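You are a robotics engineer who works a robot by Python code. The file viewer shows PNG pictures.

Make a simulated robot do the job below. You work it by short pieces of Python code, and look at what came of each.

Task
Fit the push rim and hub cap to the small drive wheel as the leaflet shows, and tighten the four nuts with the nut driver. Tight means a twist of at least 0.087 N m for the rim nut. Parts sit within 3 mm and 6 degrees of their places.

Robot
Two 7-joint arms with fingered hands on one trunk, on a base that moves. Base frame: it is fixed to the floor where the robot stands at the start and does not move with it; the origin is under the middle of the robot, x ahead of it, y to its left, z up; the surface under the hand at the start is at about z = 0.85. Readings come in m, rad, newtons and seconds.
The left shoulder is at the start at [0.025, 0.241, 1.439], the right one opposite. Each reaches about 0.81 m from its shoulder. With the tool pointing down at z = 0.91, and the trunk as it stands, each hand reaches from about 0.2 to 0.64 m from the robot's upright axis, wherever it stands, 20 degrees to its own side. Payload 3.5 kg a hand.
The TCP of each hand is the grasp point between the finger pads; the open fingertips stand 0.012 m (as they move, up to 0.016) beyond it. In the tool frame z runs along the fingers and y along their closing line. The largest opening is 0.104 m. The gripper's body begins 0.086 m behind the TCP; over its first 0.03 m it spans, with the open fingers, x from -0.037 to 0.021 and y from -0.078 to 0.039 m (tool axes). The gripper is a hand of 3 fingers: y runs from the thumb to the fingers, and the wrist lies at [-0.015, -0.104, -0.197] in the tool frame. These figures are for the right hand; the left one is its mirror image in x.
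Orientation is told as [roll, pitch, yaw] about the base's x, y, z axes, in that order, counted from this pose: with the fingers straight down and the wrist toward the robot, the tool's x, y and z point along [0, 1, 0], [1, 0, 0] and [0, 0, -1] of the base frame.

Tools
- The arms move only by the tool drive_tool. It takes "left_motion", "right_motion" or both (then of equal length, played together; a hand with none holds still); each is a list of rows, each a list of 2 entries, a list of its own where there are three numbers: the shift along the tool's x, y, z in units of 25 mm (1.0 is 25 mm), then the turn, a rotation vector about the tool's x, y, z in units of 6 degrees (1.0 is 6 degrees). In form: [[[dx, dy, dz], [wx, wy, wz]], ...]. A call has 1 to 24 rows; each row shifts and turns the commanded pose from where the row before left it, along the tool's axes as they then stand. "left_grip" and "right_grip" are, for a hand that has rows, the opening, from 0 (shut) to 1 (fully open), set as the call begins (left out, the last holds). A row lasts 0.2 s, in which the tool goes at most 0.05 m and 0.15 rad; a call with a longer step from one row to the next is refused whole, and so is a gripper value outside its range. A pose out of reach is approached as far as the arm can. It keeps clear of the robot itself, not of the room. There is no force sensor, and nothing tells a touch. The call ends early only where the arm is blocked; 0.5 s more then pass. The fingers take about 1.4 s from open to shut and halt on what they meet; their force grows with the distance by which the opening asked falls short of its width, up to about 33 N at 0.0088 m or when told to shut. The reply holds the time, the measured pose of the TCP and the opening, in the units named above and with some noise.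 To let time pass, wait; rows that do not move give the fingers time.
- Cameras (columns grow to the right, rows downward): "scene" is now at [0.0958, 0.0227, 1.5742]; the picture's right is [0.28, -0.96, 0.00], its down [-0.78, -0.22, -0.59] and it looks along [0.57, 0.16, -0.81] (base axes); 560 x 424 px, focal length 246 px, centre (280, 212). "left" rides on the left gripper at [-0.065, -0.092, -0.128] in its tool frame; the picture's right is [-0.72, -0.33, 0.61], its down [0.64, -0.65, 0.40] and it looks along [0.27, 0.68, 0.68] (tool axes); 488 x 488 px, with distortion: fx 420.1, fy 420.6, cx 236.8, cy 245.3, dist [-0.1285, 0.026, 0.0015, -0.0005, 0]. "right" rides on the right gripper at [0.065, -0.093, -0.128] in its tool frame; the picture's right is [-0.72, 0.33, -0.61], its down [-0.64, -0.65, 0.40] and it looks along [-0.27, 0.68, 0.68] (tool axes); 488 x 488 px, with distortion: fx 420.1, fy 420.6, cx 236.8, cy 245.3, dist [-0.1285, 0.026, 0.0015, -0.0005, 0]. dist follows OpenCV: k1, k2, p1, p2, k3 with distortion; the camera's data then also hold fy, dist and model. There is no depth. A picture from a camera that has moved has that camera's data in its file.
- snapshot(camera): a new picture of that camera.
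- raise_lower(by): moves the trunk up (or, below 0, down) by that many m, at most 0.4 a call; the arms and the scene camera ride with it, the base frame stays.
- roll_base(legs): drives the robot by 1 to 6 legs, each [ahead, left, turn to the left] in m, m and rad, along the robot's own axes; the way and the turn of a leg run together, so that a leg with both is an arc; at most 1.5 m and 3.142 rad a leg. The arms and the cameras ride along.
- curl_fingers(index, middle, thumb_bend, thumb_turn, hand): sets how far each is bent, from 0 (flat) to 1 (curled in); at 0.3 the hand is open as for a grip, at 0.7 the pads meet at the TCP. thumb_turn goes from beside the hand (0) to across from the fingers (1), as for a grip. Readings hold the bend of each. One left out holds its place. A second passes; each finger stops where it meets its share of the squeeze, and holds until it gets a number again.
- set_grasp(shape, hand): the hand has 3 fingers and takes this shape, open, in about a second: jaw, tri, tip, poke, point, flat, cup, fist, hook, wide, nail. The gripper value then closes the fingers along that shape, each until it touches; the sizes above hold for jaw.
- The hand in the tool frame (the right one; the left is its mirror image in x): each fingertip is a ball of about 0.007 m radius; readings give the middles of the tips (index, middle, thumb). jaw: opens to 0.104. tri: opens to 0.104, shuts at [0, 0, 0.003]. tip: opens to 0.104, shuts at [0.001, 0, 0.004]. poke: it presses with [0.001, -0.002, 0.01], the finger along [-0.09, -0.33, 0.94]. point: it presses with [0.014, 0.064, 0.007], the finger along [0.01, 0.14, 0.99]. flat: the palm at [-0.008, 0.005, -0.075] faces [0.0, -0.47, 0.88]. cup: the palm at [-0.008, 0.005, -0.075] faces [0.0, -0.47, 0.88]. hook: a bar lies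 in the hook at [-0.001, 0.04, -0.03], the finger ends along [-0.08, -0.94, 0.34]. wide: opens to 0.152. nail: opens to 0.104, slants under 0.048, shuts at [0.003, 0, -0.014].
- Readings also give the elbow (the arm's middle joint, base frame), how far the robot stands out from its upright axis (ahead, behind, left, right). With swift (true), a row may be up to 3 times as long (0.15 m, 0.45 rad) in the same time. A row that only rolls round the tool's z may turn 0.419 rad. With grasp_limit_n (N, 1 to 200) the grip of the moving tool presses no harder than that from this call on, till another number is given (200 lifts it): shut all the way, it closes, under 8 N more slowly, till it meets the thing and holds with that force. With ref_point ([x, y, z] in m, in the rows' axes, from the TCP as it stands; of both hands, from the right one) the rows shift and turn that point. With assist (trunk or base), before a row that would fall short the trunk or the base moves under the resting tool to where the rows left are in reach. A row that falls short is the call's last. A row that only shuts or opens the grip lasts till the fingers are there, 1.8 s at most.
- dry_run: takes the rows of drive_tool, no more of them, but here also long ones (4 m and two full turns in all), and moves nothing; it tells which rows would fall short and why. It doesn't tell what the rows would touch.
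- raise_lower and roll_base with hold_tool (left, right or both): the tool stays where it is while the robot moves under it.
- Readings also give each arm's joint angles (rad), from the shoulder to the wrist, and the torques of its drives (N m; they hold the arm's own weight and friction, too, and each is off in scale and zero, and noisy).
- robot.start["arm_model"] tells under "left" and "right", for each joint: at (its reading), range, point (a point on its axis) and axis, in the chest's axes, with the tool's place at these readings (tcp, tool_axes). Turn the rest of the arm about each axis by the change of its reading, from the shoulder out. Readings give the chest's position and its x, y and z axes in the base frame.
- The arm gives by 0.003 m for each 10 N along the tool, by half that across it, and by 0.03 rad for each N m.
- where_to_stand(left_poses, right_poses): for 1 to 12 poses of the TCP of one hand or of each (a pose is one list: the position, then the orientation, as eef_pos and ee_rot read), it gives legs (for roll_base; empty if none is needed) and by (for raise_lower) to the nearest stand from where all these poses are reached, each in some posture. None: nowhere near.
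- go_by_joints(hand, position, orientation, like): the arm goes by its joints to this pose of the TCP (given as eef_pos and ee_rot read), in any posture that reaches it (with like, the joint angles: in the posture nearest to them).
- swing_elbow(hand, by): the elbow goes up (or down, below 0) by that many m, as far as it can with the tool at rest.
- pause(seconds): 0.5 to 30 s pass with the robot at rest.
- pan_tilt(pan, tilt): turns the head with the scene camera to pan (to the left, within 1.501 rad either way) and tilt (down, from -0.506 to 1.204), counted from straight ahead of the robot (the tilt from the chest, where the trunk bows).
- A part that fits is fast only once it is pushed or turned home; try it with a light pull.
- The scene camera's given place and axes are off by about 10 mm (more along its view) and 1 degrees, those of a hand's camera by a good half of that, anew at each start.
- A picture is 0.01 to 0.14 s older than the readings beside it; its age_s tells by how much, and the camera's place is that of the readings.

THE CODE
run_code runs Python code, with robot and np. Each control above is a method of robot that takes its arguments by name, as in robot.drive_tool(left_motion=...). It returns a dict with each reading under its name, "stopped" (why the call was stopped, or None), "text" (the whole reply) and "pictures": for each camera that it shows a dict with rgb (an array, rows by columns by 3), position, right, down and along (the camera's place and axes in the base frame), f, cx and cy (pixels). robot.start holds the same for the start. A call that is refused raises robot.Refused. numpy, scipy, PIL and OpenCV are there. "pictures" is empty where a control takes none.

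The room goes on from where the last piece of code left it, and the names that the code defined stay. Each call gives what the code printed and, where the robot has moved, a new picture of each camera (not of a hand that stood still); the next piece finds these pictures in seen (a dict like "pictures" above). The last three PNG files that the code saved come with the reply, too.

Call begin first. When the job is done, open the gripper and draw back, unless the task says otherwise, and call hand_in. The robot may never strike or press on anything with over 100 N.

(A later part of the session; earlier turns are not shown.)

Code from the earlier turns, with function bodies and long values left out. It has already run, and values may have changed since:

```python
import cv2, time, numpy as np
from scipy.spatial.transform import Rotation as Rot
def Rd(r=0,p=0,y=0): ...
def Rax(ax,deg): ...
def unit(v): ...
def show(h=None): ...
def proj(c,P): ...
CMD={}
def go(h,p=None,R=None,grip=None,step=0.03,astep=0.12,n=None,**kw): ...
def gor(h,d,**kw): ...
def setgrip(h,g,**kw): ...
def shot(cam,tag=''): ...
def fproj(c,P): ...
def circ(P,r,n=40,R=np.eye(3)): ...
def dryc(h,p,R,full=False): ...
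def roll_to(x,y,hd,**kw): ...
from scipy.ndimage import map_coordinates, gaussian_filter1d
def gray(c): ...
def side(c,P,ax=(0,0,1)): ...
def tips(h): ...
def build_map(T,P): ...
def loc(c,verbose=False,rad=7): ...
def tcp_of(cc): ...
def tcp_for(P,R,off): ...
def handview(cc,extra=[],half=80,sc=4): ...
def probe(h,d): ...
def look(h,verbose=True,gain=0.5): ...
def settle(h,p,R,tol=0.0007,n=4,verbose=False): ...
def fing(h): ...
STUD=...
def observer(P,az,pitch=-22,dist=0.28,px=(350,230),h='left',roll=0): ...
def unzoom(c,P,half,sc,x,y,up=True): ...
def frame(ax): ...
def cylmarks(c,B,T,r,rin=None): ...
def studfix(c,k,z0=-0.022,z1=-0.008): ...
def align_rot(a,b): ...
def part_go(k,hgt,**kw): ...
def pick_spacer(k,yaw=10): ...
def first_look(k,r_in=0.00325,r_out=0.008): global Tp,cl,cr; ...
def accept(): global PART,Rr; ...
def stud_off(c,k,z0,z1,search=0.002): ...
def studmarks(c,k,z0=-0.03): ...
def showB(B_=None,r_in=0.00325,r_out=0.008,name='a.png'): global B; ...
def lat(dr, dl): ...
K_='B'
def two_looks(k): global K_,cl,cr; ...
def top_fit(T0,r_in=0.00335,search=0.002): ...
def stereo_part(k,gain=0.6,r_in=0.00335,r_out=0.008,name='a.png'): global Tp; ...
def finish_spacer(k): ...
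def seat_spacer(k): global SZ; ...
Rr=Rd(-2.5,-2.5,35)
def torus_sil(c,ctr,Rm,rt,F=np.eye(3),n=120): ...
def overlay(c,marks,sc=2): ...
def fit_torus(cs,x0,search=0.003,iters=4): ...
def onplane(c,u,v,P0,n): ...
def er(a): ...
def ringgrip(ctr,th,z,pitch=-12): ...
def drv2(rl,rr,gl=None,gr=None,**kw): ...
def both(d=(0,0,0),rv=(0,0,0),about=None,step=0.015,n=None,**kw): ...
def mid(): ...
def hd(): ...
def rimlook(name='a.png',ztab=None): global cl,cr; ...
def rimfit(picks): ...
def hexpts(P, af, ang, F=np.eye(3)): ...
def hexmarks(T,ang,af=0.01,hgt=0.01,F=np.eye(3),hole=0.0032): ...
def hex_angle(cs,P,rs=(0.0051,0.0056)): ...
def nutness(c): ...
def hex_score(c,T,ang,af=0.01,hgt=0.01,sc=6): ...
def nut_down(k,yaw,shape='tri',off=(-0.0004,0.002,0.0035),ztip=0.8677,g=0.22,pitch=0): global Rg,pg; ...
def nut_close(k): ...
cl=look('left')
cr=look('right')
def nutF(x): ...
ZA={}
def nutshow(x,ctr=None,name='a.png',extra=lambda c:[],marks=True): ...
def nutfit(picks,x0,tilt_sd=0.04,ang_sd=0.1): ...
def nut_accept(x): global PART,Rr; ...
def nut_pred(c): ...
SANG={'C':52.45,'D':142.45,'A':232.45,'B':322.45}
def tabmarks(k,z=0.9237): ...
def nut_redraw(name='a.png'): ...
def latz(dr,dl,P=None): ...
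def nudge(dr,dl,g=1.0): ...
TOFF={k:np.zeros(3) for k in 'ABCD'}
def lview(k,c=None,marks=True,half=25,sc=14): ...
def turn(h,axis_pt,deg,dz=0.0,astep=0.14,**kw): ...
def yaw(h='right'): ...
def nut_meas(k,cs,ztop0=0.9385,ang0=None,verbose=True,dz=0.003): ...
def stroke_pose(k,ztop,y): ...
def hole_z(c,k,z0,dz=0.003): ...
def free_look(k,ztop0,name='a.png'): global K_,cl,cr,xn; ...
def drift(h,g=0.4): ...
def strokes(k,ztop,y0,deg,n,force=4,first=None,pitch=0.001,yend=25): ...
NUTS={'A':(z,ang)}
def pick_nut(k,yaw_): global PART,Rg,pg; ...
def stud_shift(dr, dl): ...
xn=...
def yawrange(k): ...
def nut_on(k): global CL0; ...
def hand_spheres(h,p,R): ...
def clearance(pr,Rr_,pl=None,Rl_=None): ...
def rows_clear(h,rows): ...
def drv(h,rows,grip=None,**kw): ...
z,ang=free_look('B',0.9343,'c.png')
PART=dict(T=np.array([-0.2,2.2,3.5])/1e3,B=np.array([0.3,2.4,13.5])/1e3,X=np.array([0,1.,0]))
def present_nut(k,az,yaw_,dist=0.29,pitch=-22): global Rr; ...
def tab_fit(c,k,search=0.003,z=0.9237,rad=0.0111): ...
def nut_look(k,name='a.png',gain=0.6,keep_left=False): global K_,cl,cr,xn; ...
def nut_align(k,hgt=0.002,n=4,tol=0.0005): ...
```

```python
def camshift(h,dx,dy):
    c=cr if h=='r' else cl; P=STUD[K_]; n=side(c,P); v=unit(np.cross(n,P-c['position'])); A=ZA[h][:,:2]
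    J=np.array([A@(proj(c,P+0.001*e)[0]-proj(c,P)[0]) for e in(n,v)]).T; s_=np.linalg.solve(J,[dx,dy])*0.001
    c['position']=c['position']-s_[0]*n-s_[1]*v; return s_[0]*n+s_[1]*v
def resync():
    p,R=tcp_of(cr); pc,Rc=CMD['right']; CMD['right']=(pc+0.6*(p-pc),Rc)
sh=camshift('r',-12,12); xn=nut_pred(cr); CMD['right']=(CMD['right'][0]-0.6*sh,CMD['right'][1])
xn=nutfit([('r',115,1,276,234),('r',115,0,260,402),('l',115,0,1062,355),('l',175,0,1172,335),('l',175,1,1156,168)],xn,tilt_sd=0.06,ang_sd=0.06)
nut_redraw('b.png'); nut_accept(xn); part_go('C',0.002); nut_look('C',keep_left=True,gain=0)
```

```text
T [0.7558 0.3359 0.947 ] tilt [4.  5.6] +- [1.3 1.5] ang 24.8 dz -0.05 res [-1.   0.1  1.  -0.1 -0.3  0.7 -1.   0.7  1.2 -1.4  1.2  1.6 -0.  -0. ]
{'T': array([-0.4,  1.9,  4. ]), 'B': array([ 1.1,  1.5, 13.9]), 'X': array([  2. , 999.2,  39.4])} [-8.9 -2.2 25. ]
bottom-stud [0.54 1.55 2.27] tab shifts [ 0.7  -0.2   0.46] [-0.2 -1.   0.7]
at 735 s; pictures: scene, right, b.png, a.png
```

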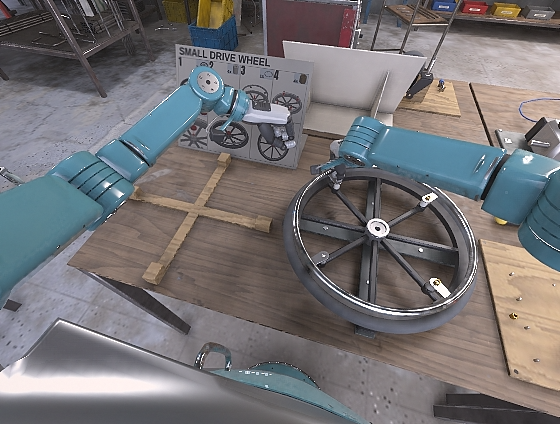

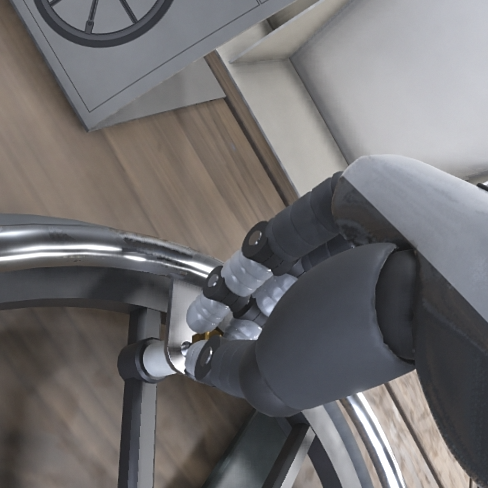

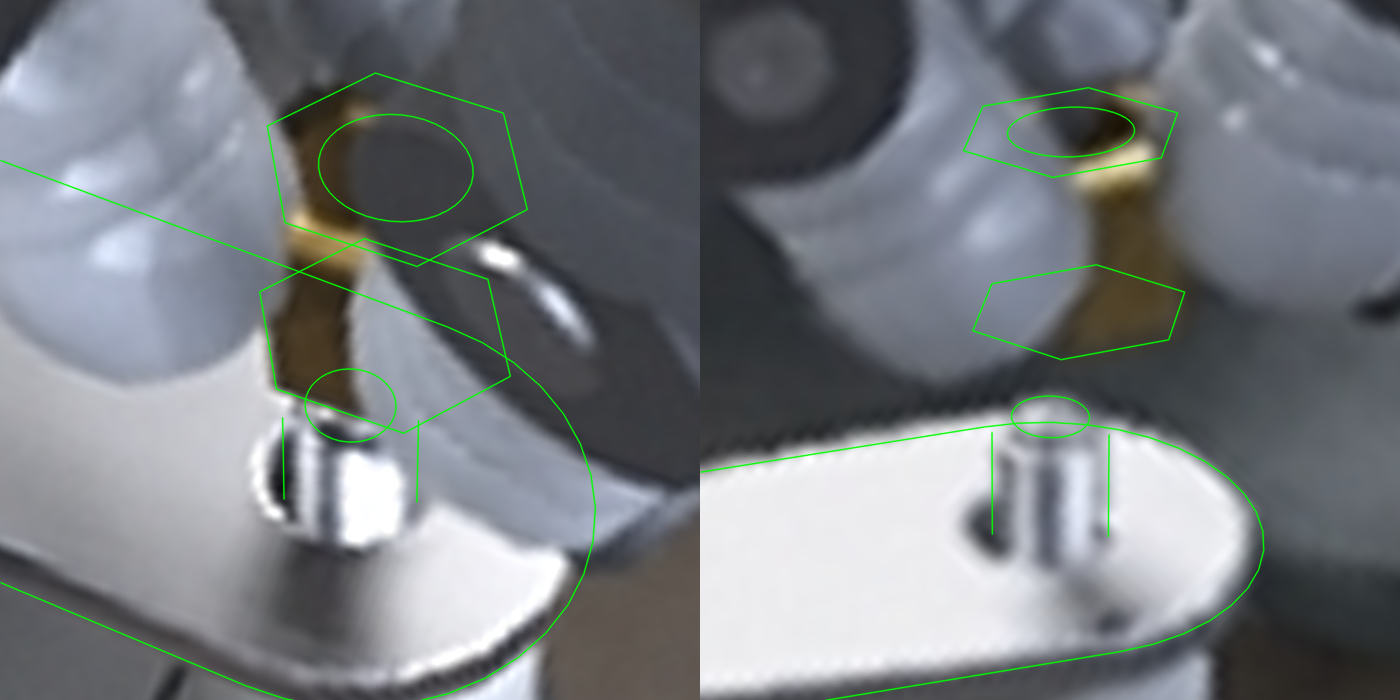

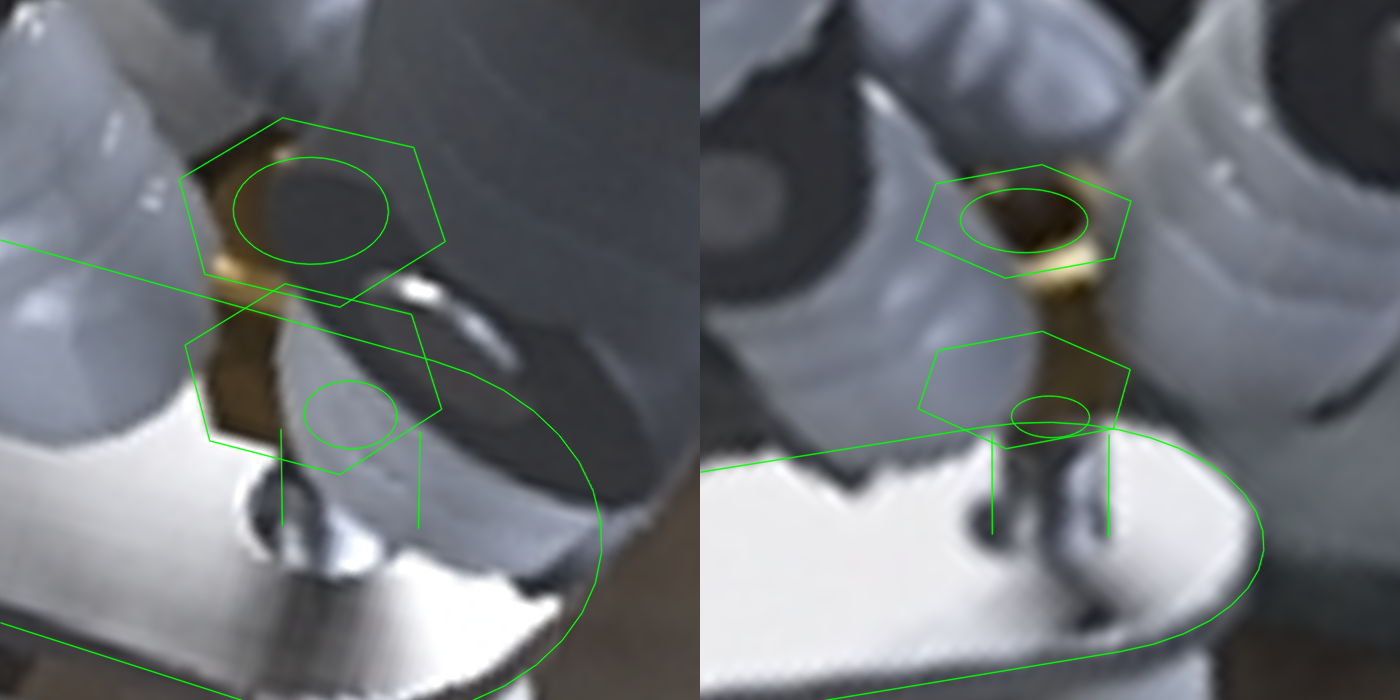

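```python
gor('right',[-0.0005,-0.0013,-0.0003]); nut_look('C',keep_left=True,gain=0)
```

```text
bottom-stud [ 0.44 -1.01  1.05] tab shifts [-0.9  -0.3   0.46] [-0.2 -1.   0.7]
at 735 s; pictures: scene, a.png
```

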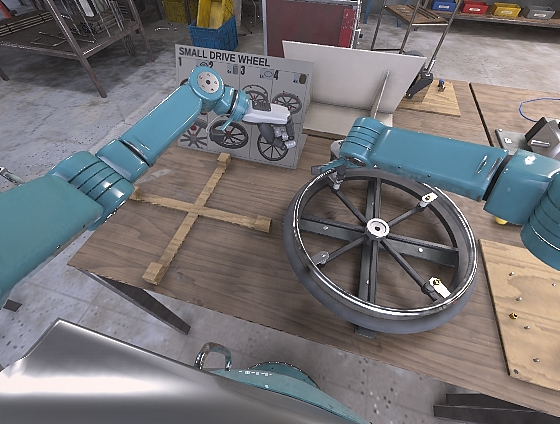

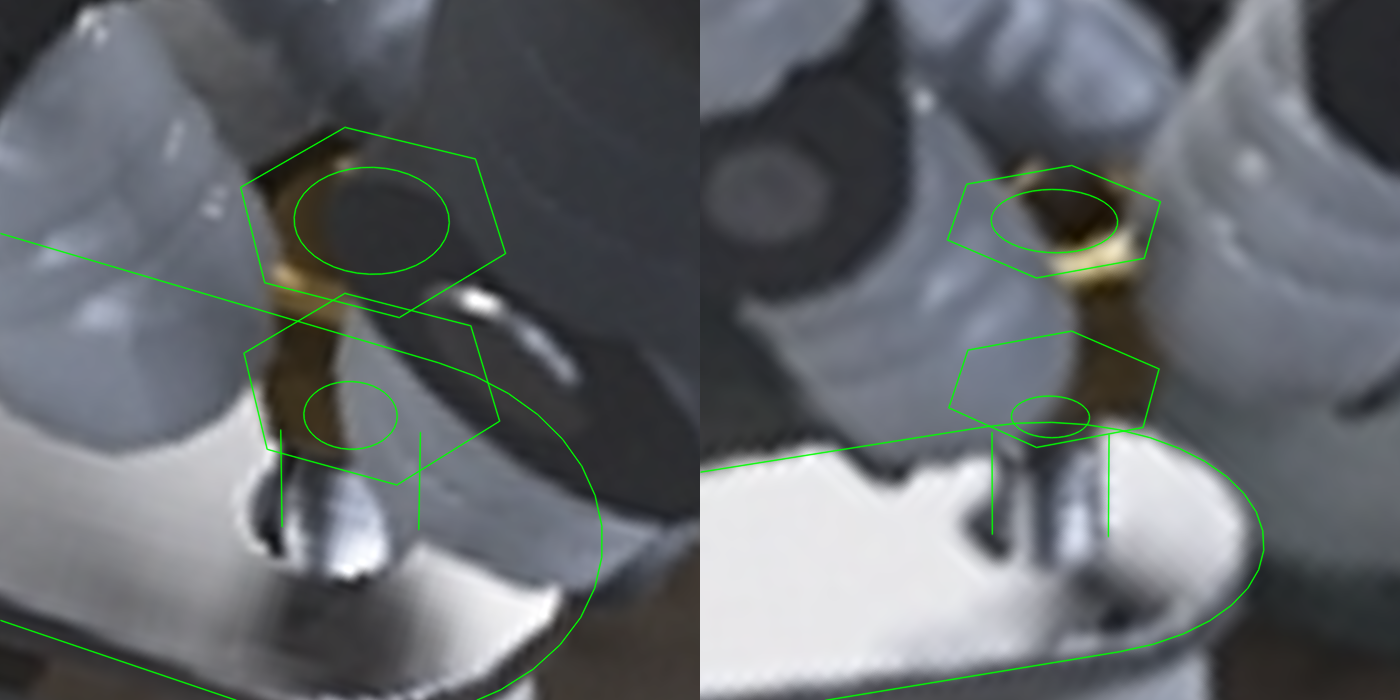

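```python
gor('right',[0,0.0006,0.0]); e=nut_look('C',keep_left=True,gain=0,name='b.png')
if np.linalg.norm(e[:2])<0.001:
    gor('right',[-0.4*e[0],-0.4*e[1],-0.0042],n=4); nut_look('C',keep_left=True,gain=0); fing('right')
```

```text
bottom-stud [0.06 0.35 0.88] tab shifts [-0.7  -0.1   0.49] [-0.2 -1.   0.7]
bottom-stud [ 0.59 -0.6  -2.01] tab shifts [-0.3  -0.3   0.43] [-0.2 -1.   0.7]
right gap 0.0007 bend [0.7, 0.71, 0.69, 1.0] tips [[9.3, 5.5, 4.1], [-9.6, 4.9, 3.1], [-0.5, -8.9, 3.1]]
at 737 s; pictures: scene, right, b.png, a.png
```

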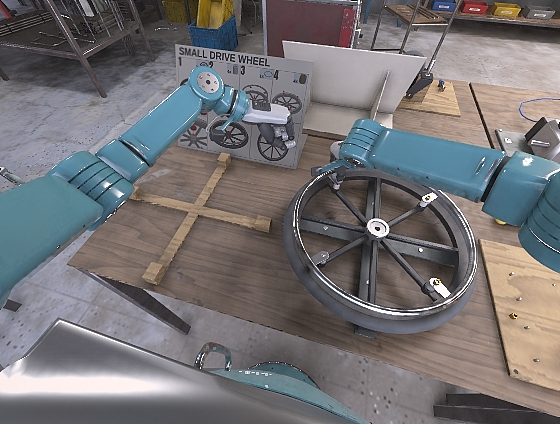

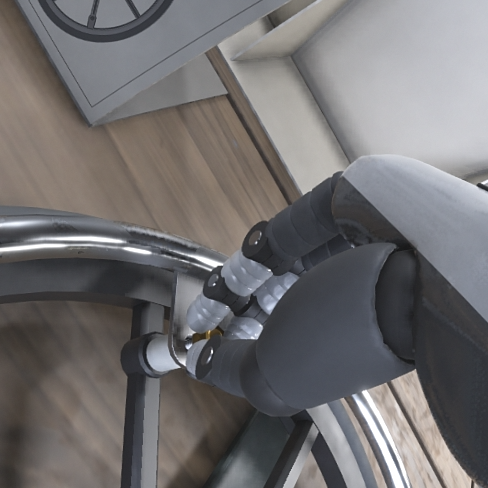

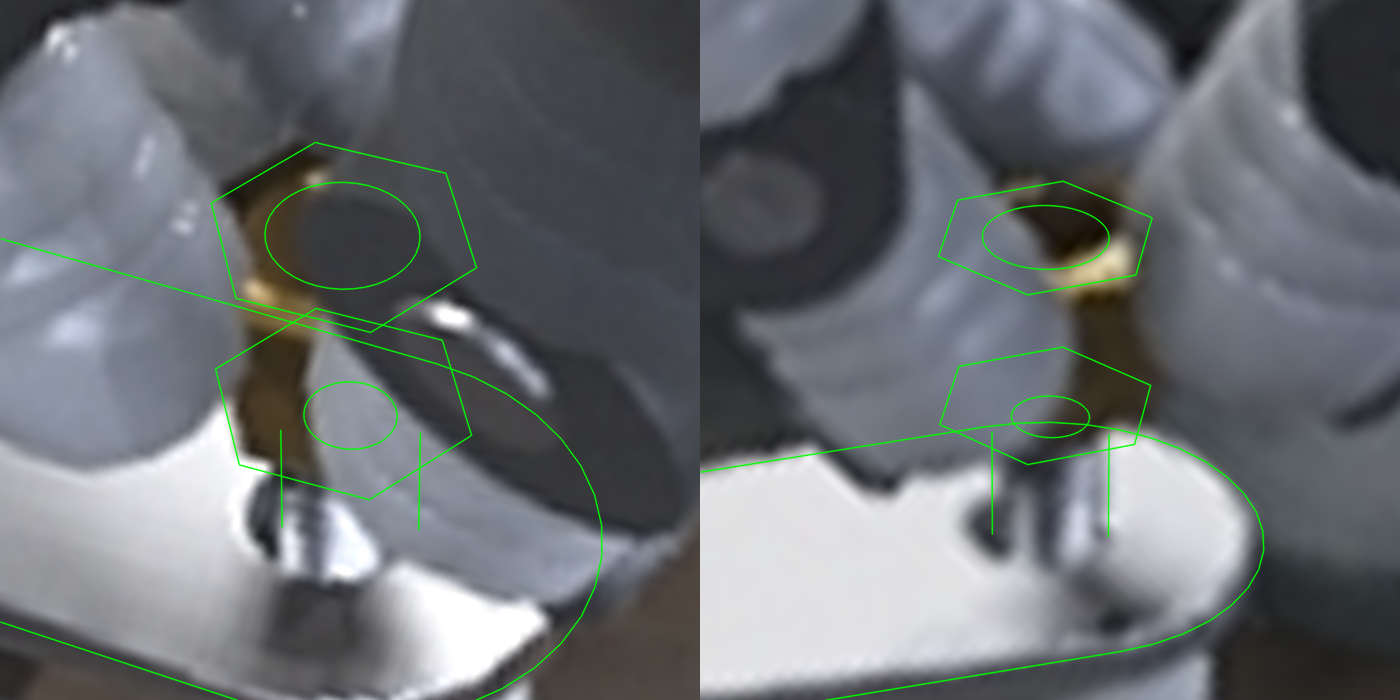

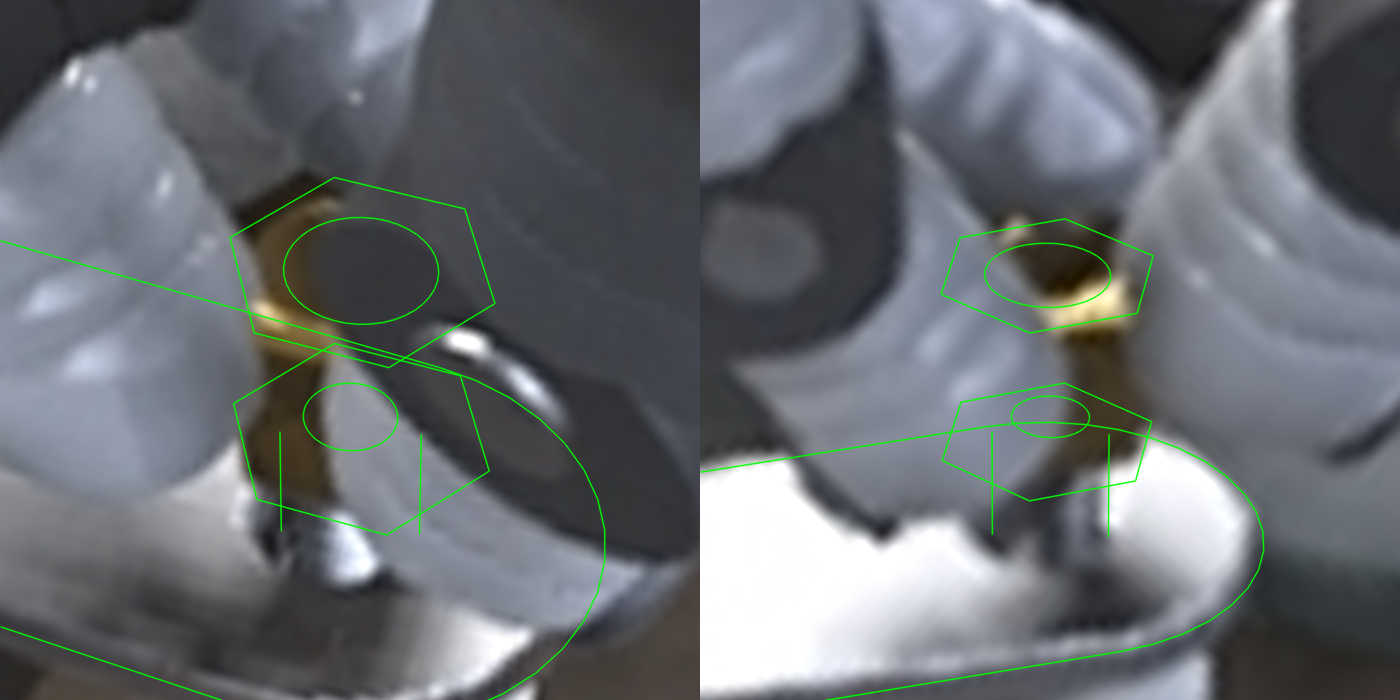

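```python
def back_off(k,az,ys,dist=0.41,pitch=-28):
    pl,Rl=observer(STUD[k]+[0,0,0.005],az,dist=dist,pitch=pitch); t=dryc('left',pl,Rl)
    print(pl,t,[round(float(clearance(STUD[k]+[0,0,0.011],Rd(0,-2,y),pl,Rl)),3) for y in ys]); go('left',pl,Rl)
def start_nut(k,deg):
    gor('right',[0,0,-0.0008]); turn('right',STUD[k],-deg,dz=-0.0002); fing('right')
    setgrip('right',0.2); gor('right',[0,0,0.015]); go('right',STUD[k]+[0,0,0.045],Rd(0,0,30),grip=0.35)
    return free_look(k,0.939)
back_off('C',-55,(85,25,0,-20,-35)); yawrange('C')
z,ang=start_nut('C',40)
```

```text
[0.6765 0.5591 1.0396] every row is in reach [0.167, 0.146, 0.098, 0.07, 0.062]
yaw range -30 75 8
right gap 0.0011 bend [0.7, 0.7, 0.69, 1.0] tips [[9.3, 5.5, 4.1], [-9.5, 6.0, 3.8], [-0.7, -9.5, 2.9]]
nut C gap to tab mm: right 4.7 left 4.95 angle -4.8 [-8.   3.8]
at 744 s; pictures: scene, right, left, a.png
```

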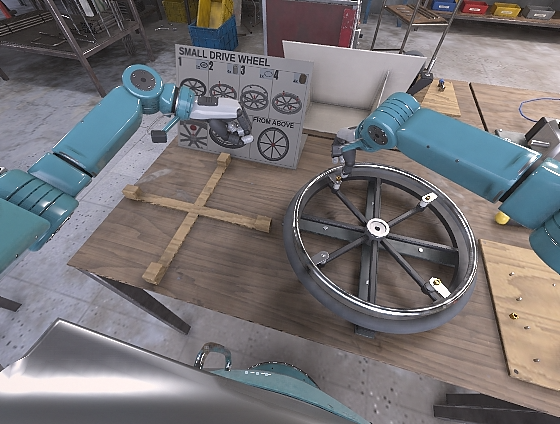

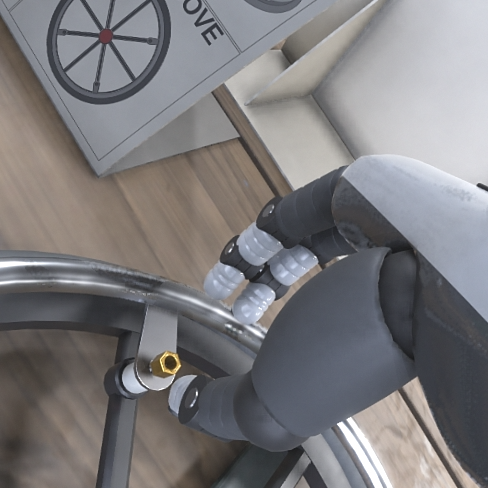

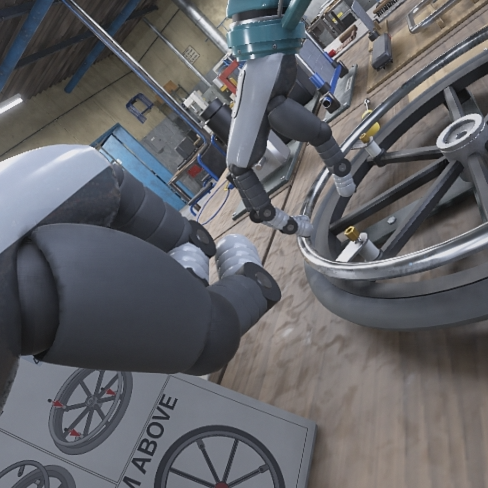

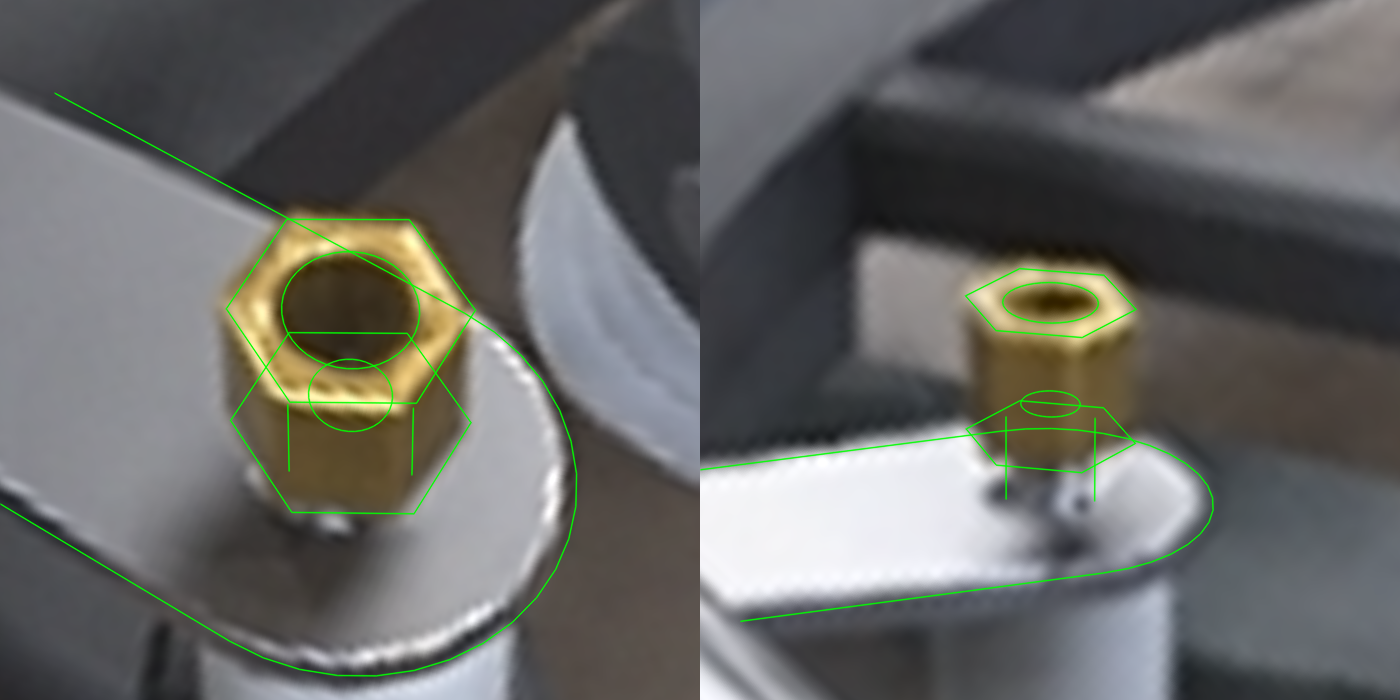

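```python
z=strokes('C',0.9384,76,105,10,first=53); z,ang=free_look('C',0.936)
```

```text
0 err [ 0.2  1.2 -1.8] [-0.3  0.3 -0.2] tips y [ 8.   6.8 -9.7] tq7 0.08
1 err [ 0.8 -0.4  0.1] [-0.3  0.3  2. ] tips y [ 8.6  7.8 -9.6] tq7 0.08
2 err [ 0.1  0.2 -0.1] [-1.5 -0.6  0.9] tips y [  7.8   7.6 -11.3] tq7 0.09
3 err [-0.1  0.8  0.2] [-0.9 -1.4  1.5] tips y [  5.6   7.2 -10.8] tq7 -0.02
4 err [-0.9 -0.9  0.9] [-2.4  0.1  0.2] tips y [ 8.1  9.  -9.1] tq7 0.09
5 err [-0.4  0.   0.3] [-1.6  0.2  0.8] tips y [  5.3   7.9 -11.2] tq7 -0.01
6 err [ 0.2 -0.6  0.5] [-0.   1.6  0.1] tips y [  9.8   7.9 -10.4] tq7 0.12
7 err [-0.4 -0.2  1.9] [-1.   1.1  0.1] tips y [ 8.   8.1 -9.8] tq7 0.0
8 err [-0.7  0.6 -0.2] [-0.1  0.3  1.3] tips y [  7.4   9.  -11.1] tq7 0.19
9 err [ 0.7 -0.3 -0.3] [-0.1  0.4  1.5] tips y [  6.4   8.8 -10.5] tq7 0.07
nut C gap to tab mm: right 2.25 left 2.4 angle -16.7 [-19.4   3.4]
at 838 s; pictures: scene, right, a.png
```

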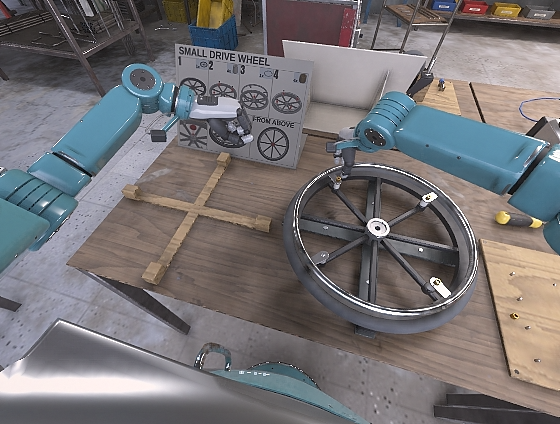

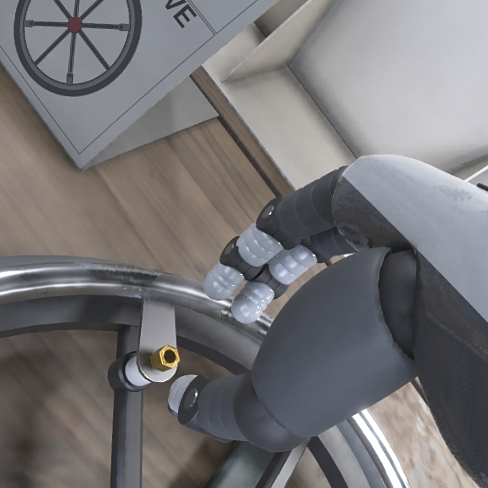

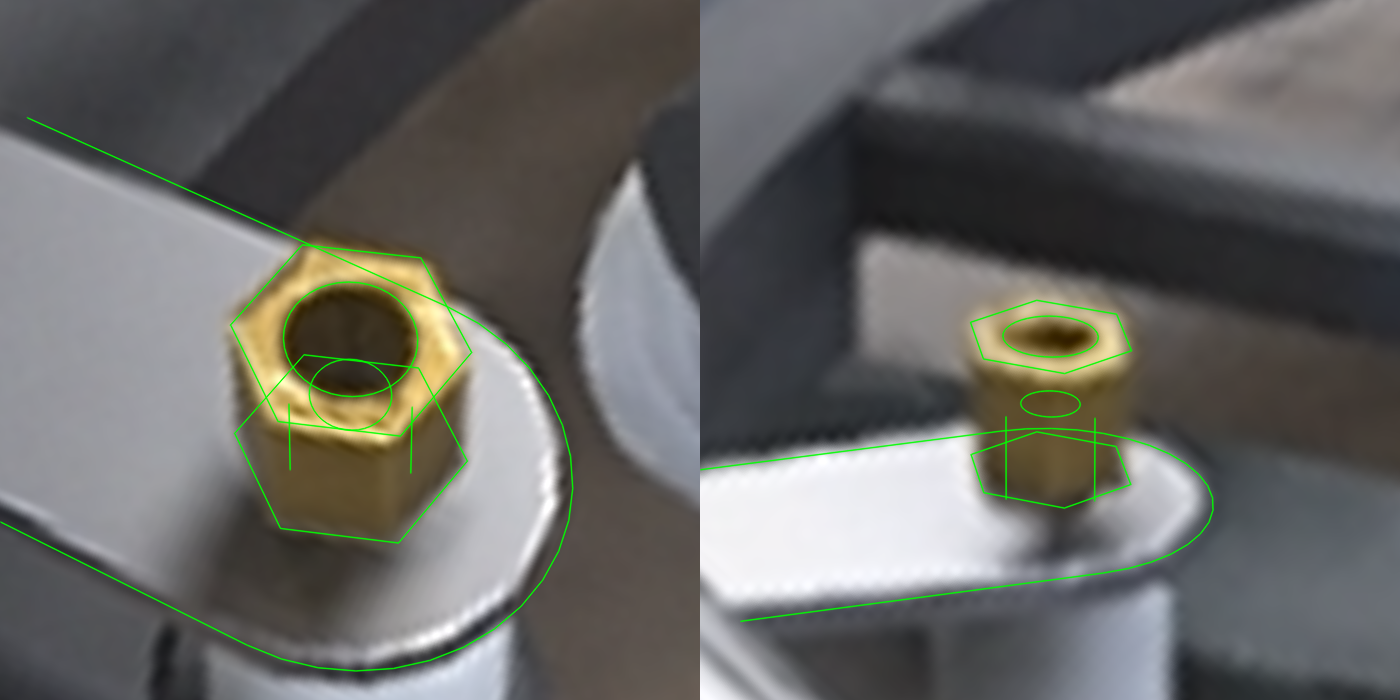

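```python
z=strokes('C',0.936,76,105,5,first=76); z,ang=free_look('C',0.9345,'c.png'); NUTS['C']=(z,ang)
gor('right',[-0.03,-0.03,0.03])
pick_nut('n1',-9+60 if False else -9)
```

```text
0 err [ 1.5 -0.2  1.2] [-1.9  0.  -0.1] tips y [ 8.   8.3 -9.5] tq7 0.13
1 err [-0.1  0.7 -0.5] [-1.   1.1  0.2] tips y [  6.    8.1 -10.8] tq7 0.1
2 err [-0.5  0.  -0.3] [-0.5 -0.  -0.3] tips y [  7.8   8.7 -10. ] tq7 0.0
3 err [-0.5 -0.3  0.1] [-3.   2.2 -1.4] tips y [ 7.1  6.6 -9.8] tq7 0.04
4 err [-1.1  0.8 -0.5] [-1.5  0.2 -0.3] tips y [ 7.   8.3 -9.7] tq7 0.05
nut C gap to tab mm: right 1.4 left 1.25 angle -23.9 [-24.1   5. ]
settled right tries 4 err mm [-0.38  0.33 -0.35] n 32
look right 316 n 30 true [ 0.5827 -0.1028  0.8728] true-cmd mm [ 0.05 -0.86  0.37] deg [-0.16  0.24  0.37]
right gap 0.0034 bend [0.69, 0.7, 0.69, 1.0] tips [[9.6, 7.3, 4.0], [-9.1, 7.0, 3.9], [0.4, -7.4, 1.9]]
look right 317 n 31 true [ 0.5826 -0.1027  0.8726] true-cmd mm [-0.07 -0.84  0.22] deg [-0.16  0.25  0.36]
right gap 0.0031 bend [0.7, 0.7, 0.69, 1.0] tips [[9.6, 7.3, 4.0], [-9.4, 6.7, 3.0], [0.4, -7.4, 1.9]]
look right 318 n 57 true [ 0.5821 -0.1007  0.8968] true-cmd mm [-0.56  1.15  0.45] deg [-0.09  0.24  0.29]
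{'T': array([0.8, 0.7, 2.5]), 'B': array([ 0.9,  0.6, 12.5]), 'X': array([ -4.9, 999.9,  13.7])}
at 900 s; pictures: scene, right, c.png, b.png
```

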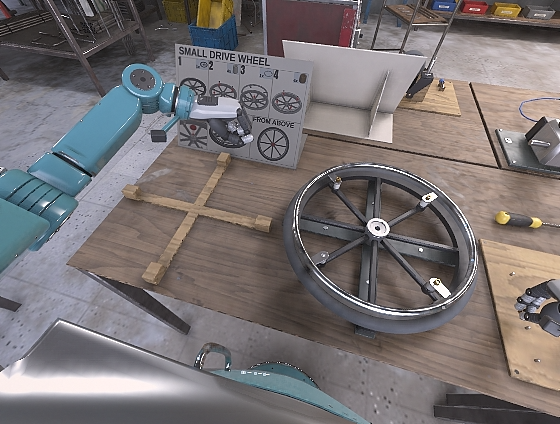

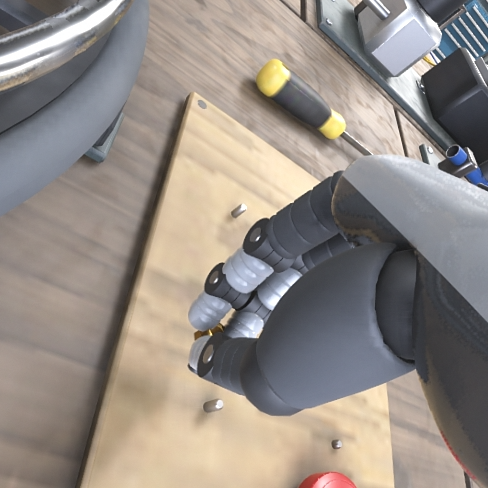

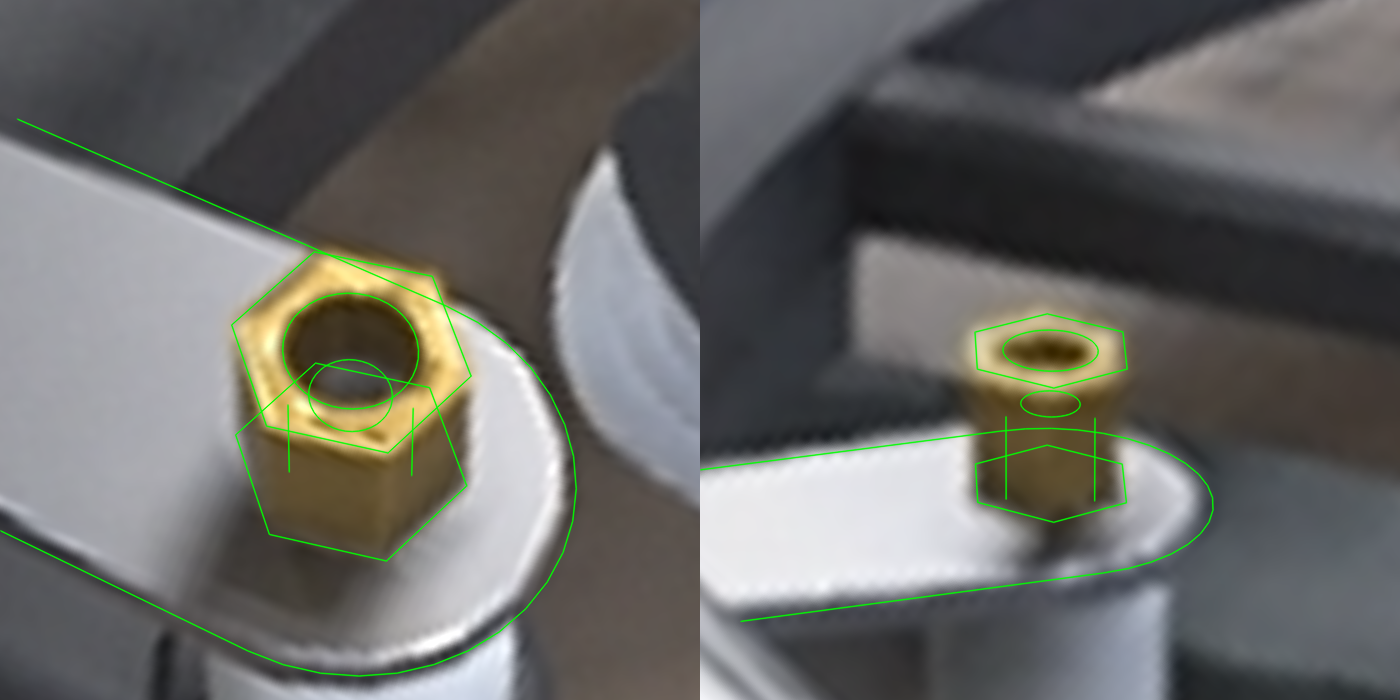

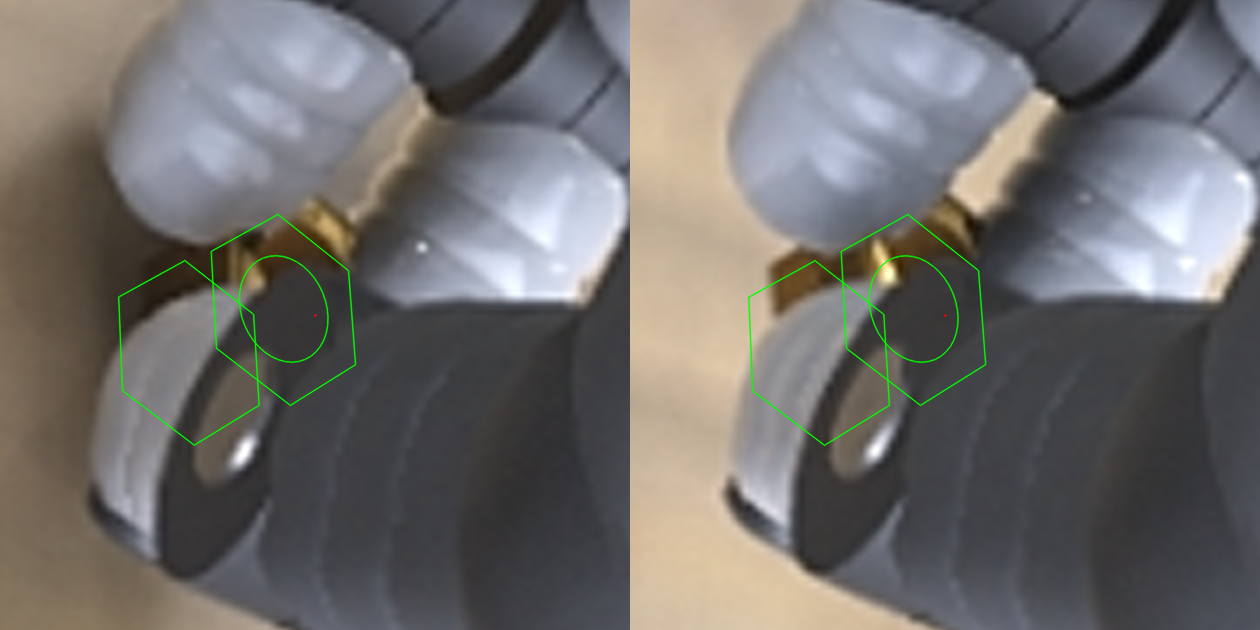

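```python
PART=dict(T=np.array([-0.8,2.8,3.0])/1e3,B=np.array([-0.3,3.2,13.0])/1e3,X=np.array([0,1.,0]))
present_nut('D',-52,30,dist=0.30)
```

```text
every row is in reach clearance [0.058, 0.05, 0.011]
bottom-stud [0.5  0.8  6.74] tab shifts [-0.4   0.1   0.34] [-0.3 -0.3  0.6]
at 912 s; pictures: scene, right, left, a.png
```

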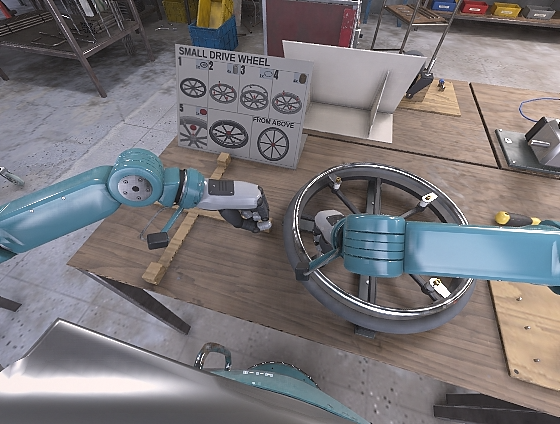

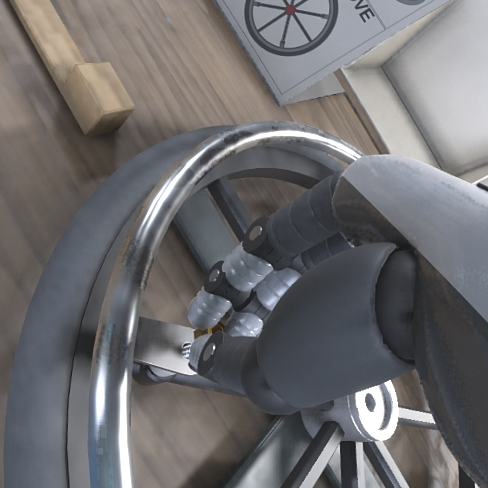

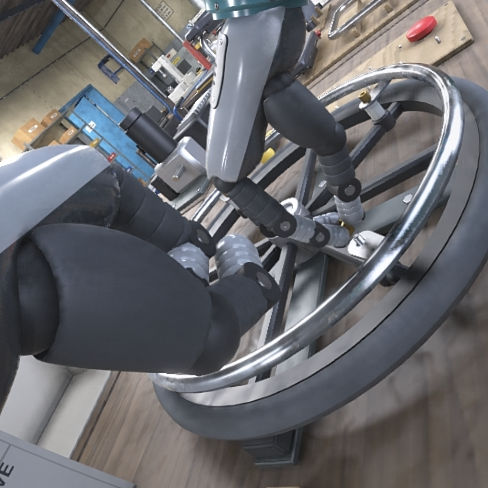

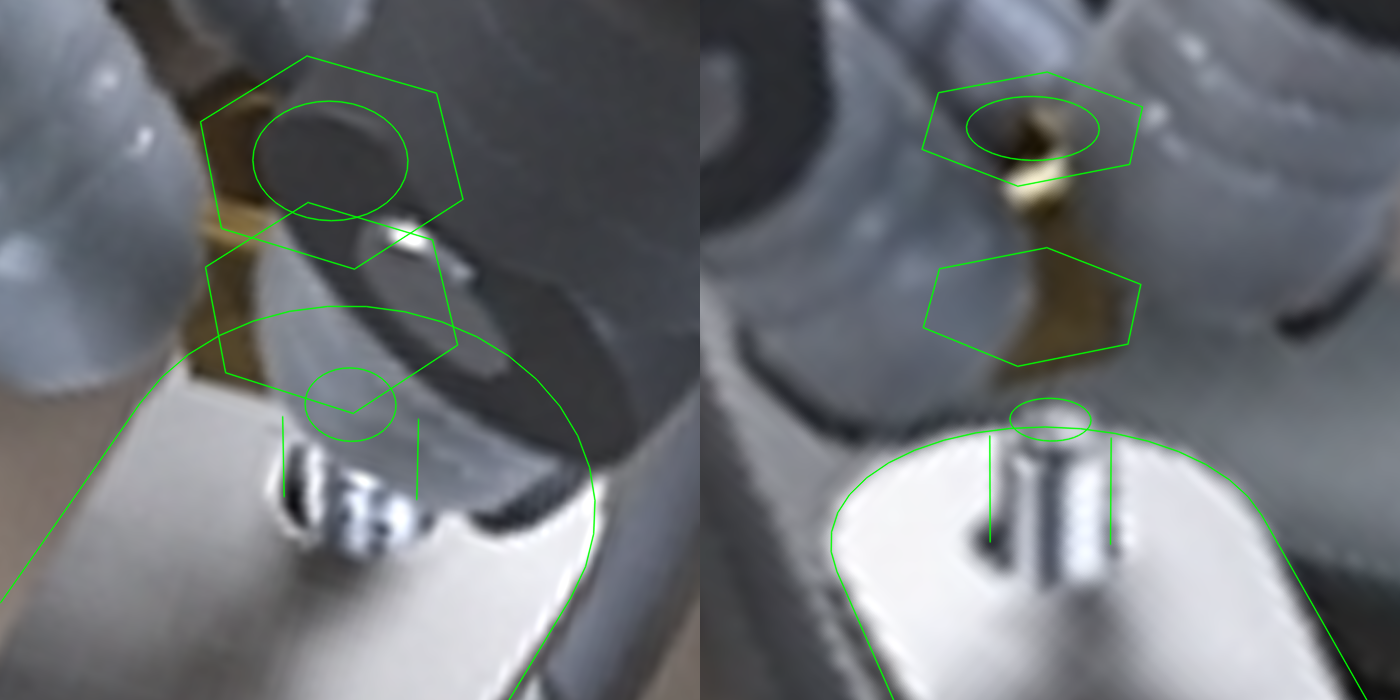

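```python
stud_shift(16,12)
sh=camshift('r',16,0); camshift('l',12,4); CMD['right']=(CMD['right'][0]-0.6*sh,CMD['right'][1]); xn=nut_pred(cr)
xn=nutfit([('r',120,1,203,214),('r',120,0,188,376),('l',120,0,1000,386),('l',180,0,1118,354),('l',120,1,1000,204)],xn,tilt_sd=0.06,ang_sd=0.1)
nut_redraw(); fing('right')
```

```text
tab offset [0.2507 0.6188 0.    ]
T [0.5296 0.3104 0.9476] tilt [3.8 3.2] +- [1.2 1.6] ang 29.4 dz -0.17 res [-1.   0.4  1.  -0.4  0.7 -0.3 -1.   1.5  0.3 -1.2  1.   0.9 -0.1 -0.1]
right gap 0.003 bend [0.69, 0.7, 0.69, 1.0] tips [[9.6, 7.3, 4.0], [-9.2, 7.2, 4.1], [-0.5, -6.7, 1.6]]
at 912 s; pictures: a.png
```

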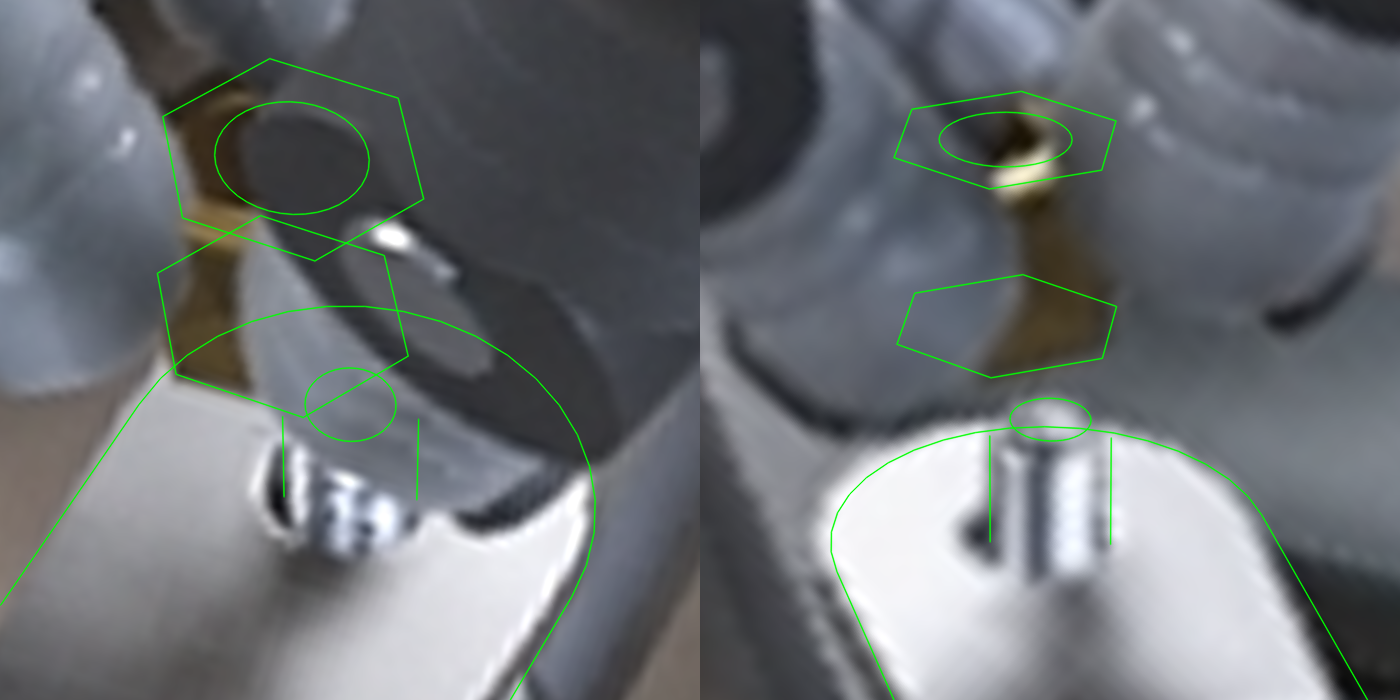

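```python
nut_accept(xn); nut_align('D',hgt=0.0025,tol=0.0006)
```

```text
{'T': array([-0.3,  3.6,  3.1]), 'B': array([ 1. ,  3.8, 13. ]), 'X': array([ -9.2, 999.7, -20.4])} [-7.5  1.2 29.7]
bottom-stud [ 2.12 -0.71  3.3 ] tab shifts [-0.4  -2.1   0.34] [-0.3 -0.3  0.6]
bottom-stud [ 0.74 -1.8   3.27] tab shifts [-1.1  -2.    0.33] [-0.3 -0.3  0.6]
bottom-stud [-1.82  0.84 -0.04] tab shifts [0.5  1.7  0.33] [-0.3 -0.3  0.6]
bottom-stud [ 1.96 -0.74  3.8 ] tab shifts [-1.6 -2.8  0.3] [-0.3 -0.3  0.6]
at 914 s; pictures: scene, right, a.png
```

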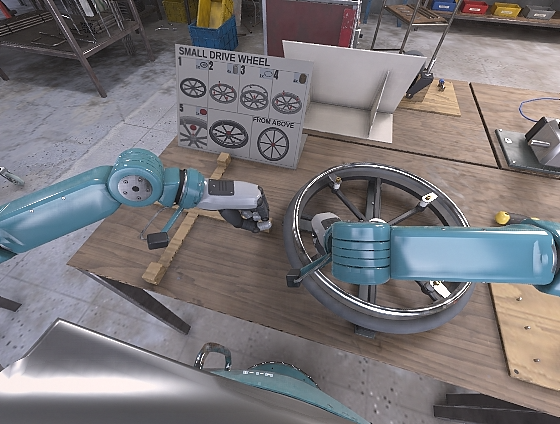

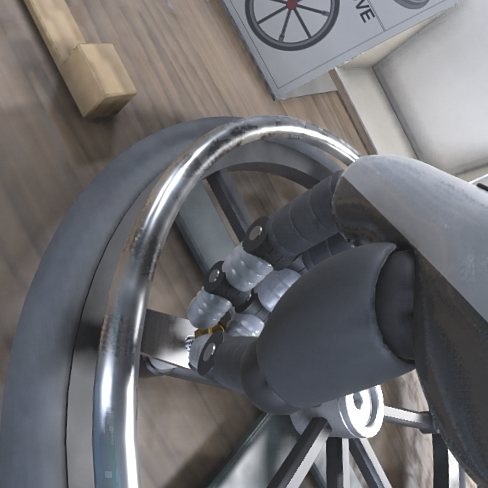

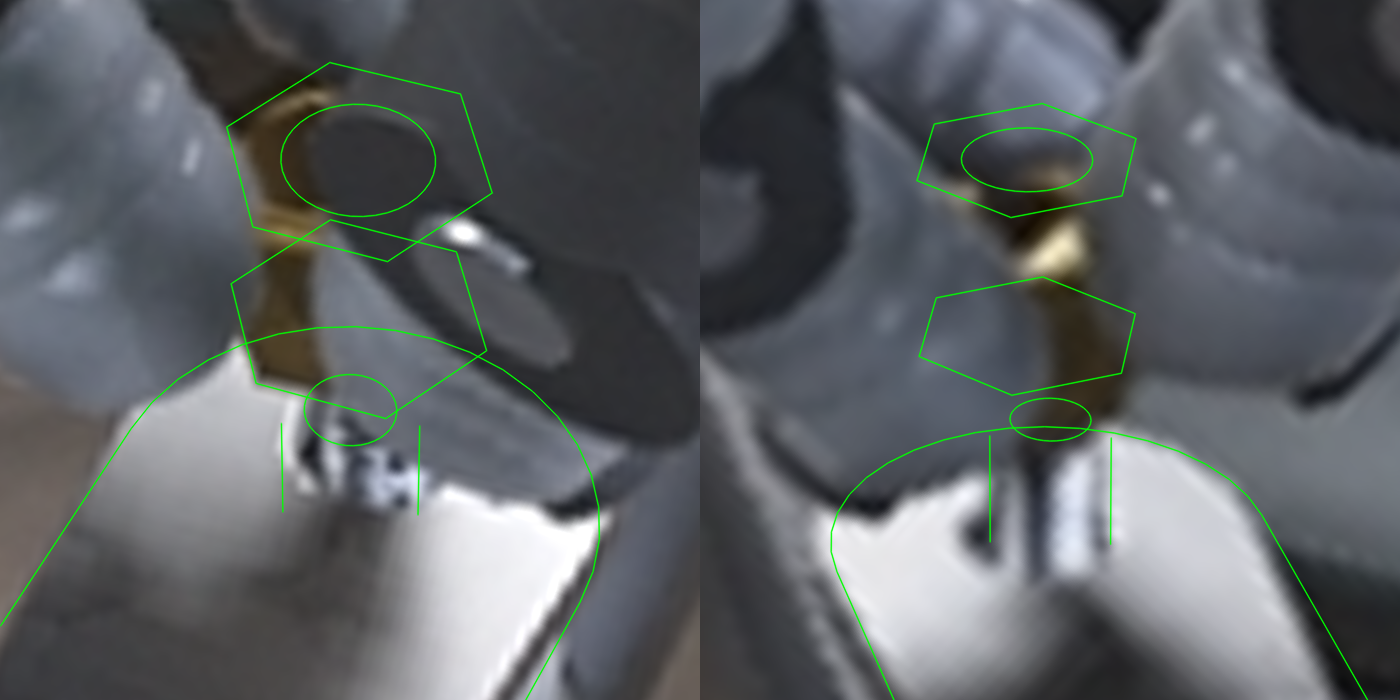

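```python
def nut_look2(k,name='a.png',gain=0.6,marks=True):
    global cr,cl,K_,xn
    K_=k; cr=look('right',False,gain=gain); old=cl; cl=dict(shot('left')); cl.update({kk:old[kk] for kk in('position','right','down','along','tabsh')})
    xn=nut_pred(cr); e=xn[:3]-0.01*nutF(xn)[:,2]-STUD[k]; print('bottom-stud',(e*1e3).round(2),'n',cr['nloc'])
    nutshow(xn,ctr=STUD[K_]+[0,0,0.004],name=name,marks=marks,extra=lambda c:studmarks(c,K_,-0.0073)+[circ(STUD[K_],0.002)]); return e
gor('right',[0,0,0.005]); look('right',gain=0.9)
Rr=Rax([0,0,1],-18)@Rr; part_go('D',0.006); nut_look2('D',marks=False); fing('right')
```

```text
look right 330 n 17 true [0.5244 0.3085 0.9513] true-cmd mm [-2.02  2.02 -1.07] deg [0.11 0.14 0.04]
bottom-stud [-0.29  0.09  6.72] n 5
right gap 0.0023 bend [0.7, 0.71, 0.69, 1.0] tips [[9.6, 7.3, 4.0], [-8.9, 6.0, 3.1], [-0.5, -6.7, 1.6]]
at 915 s; pictures: scene, right, a.png
```

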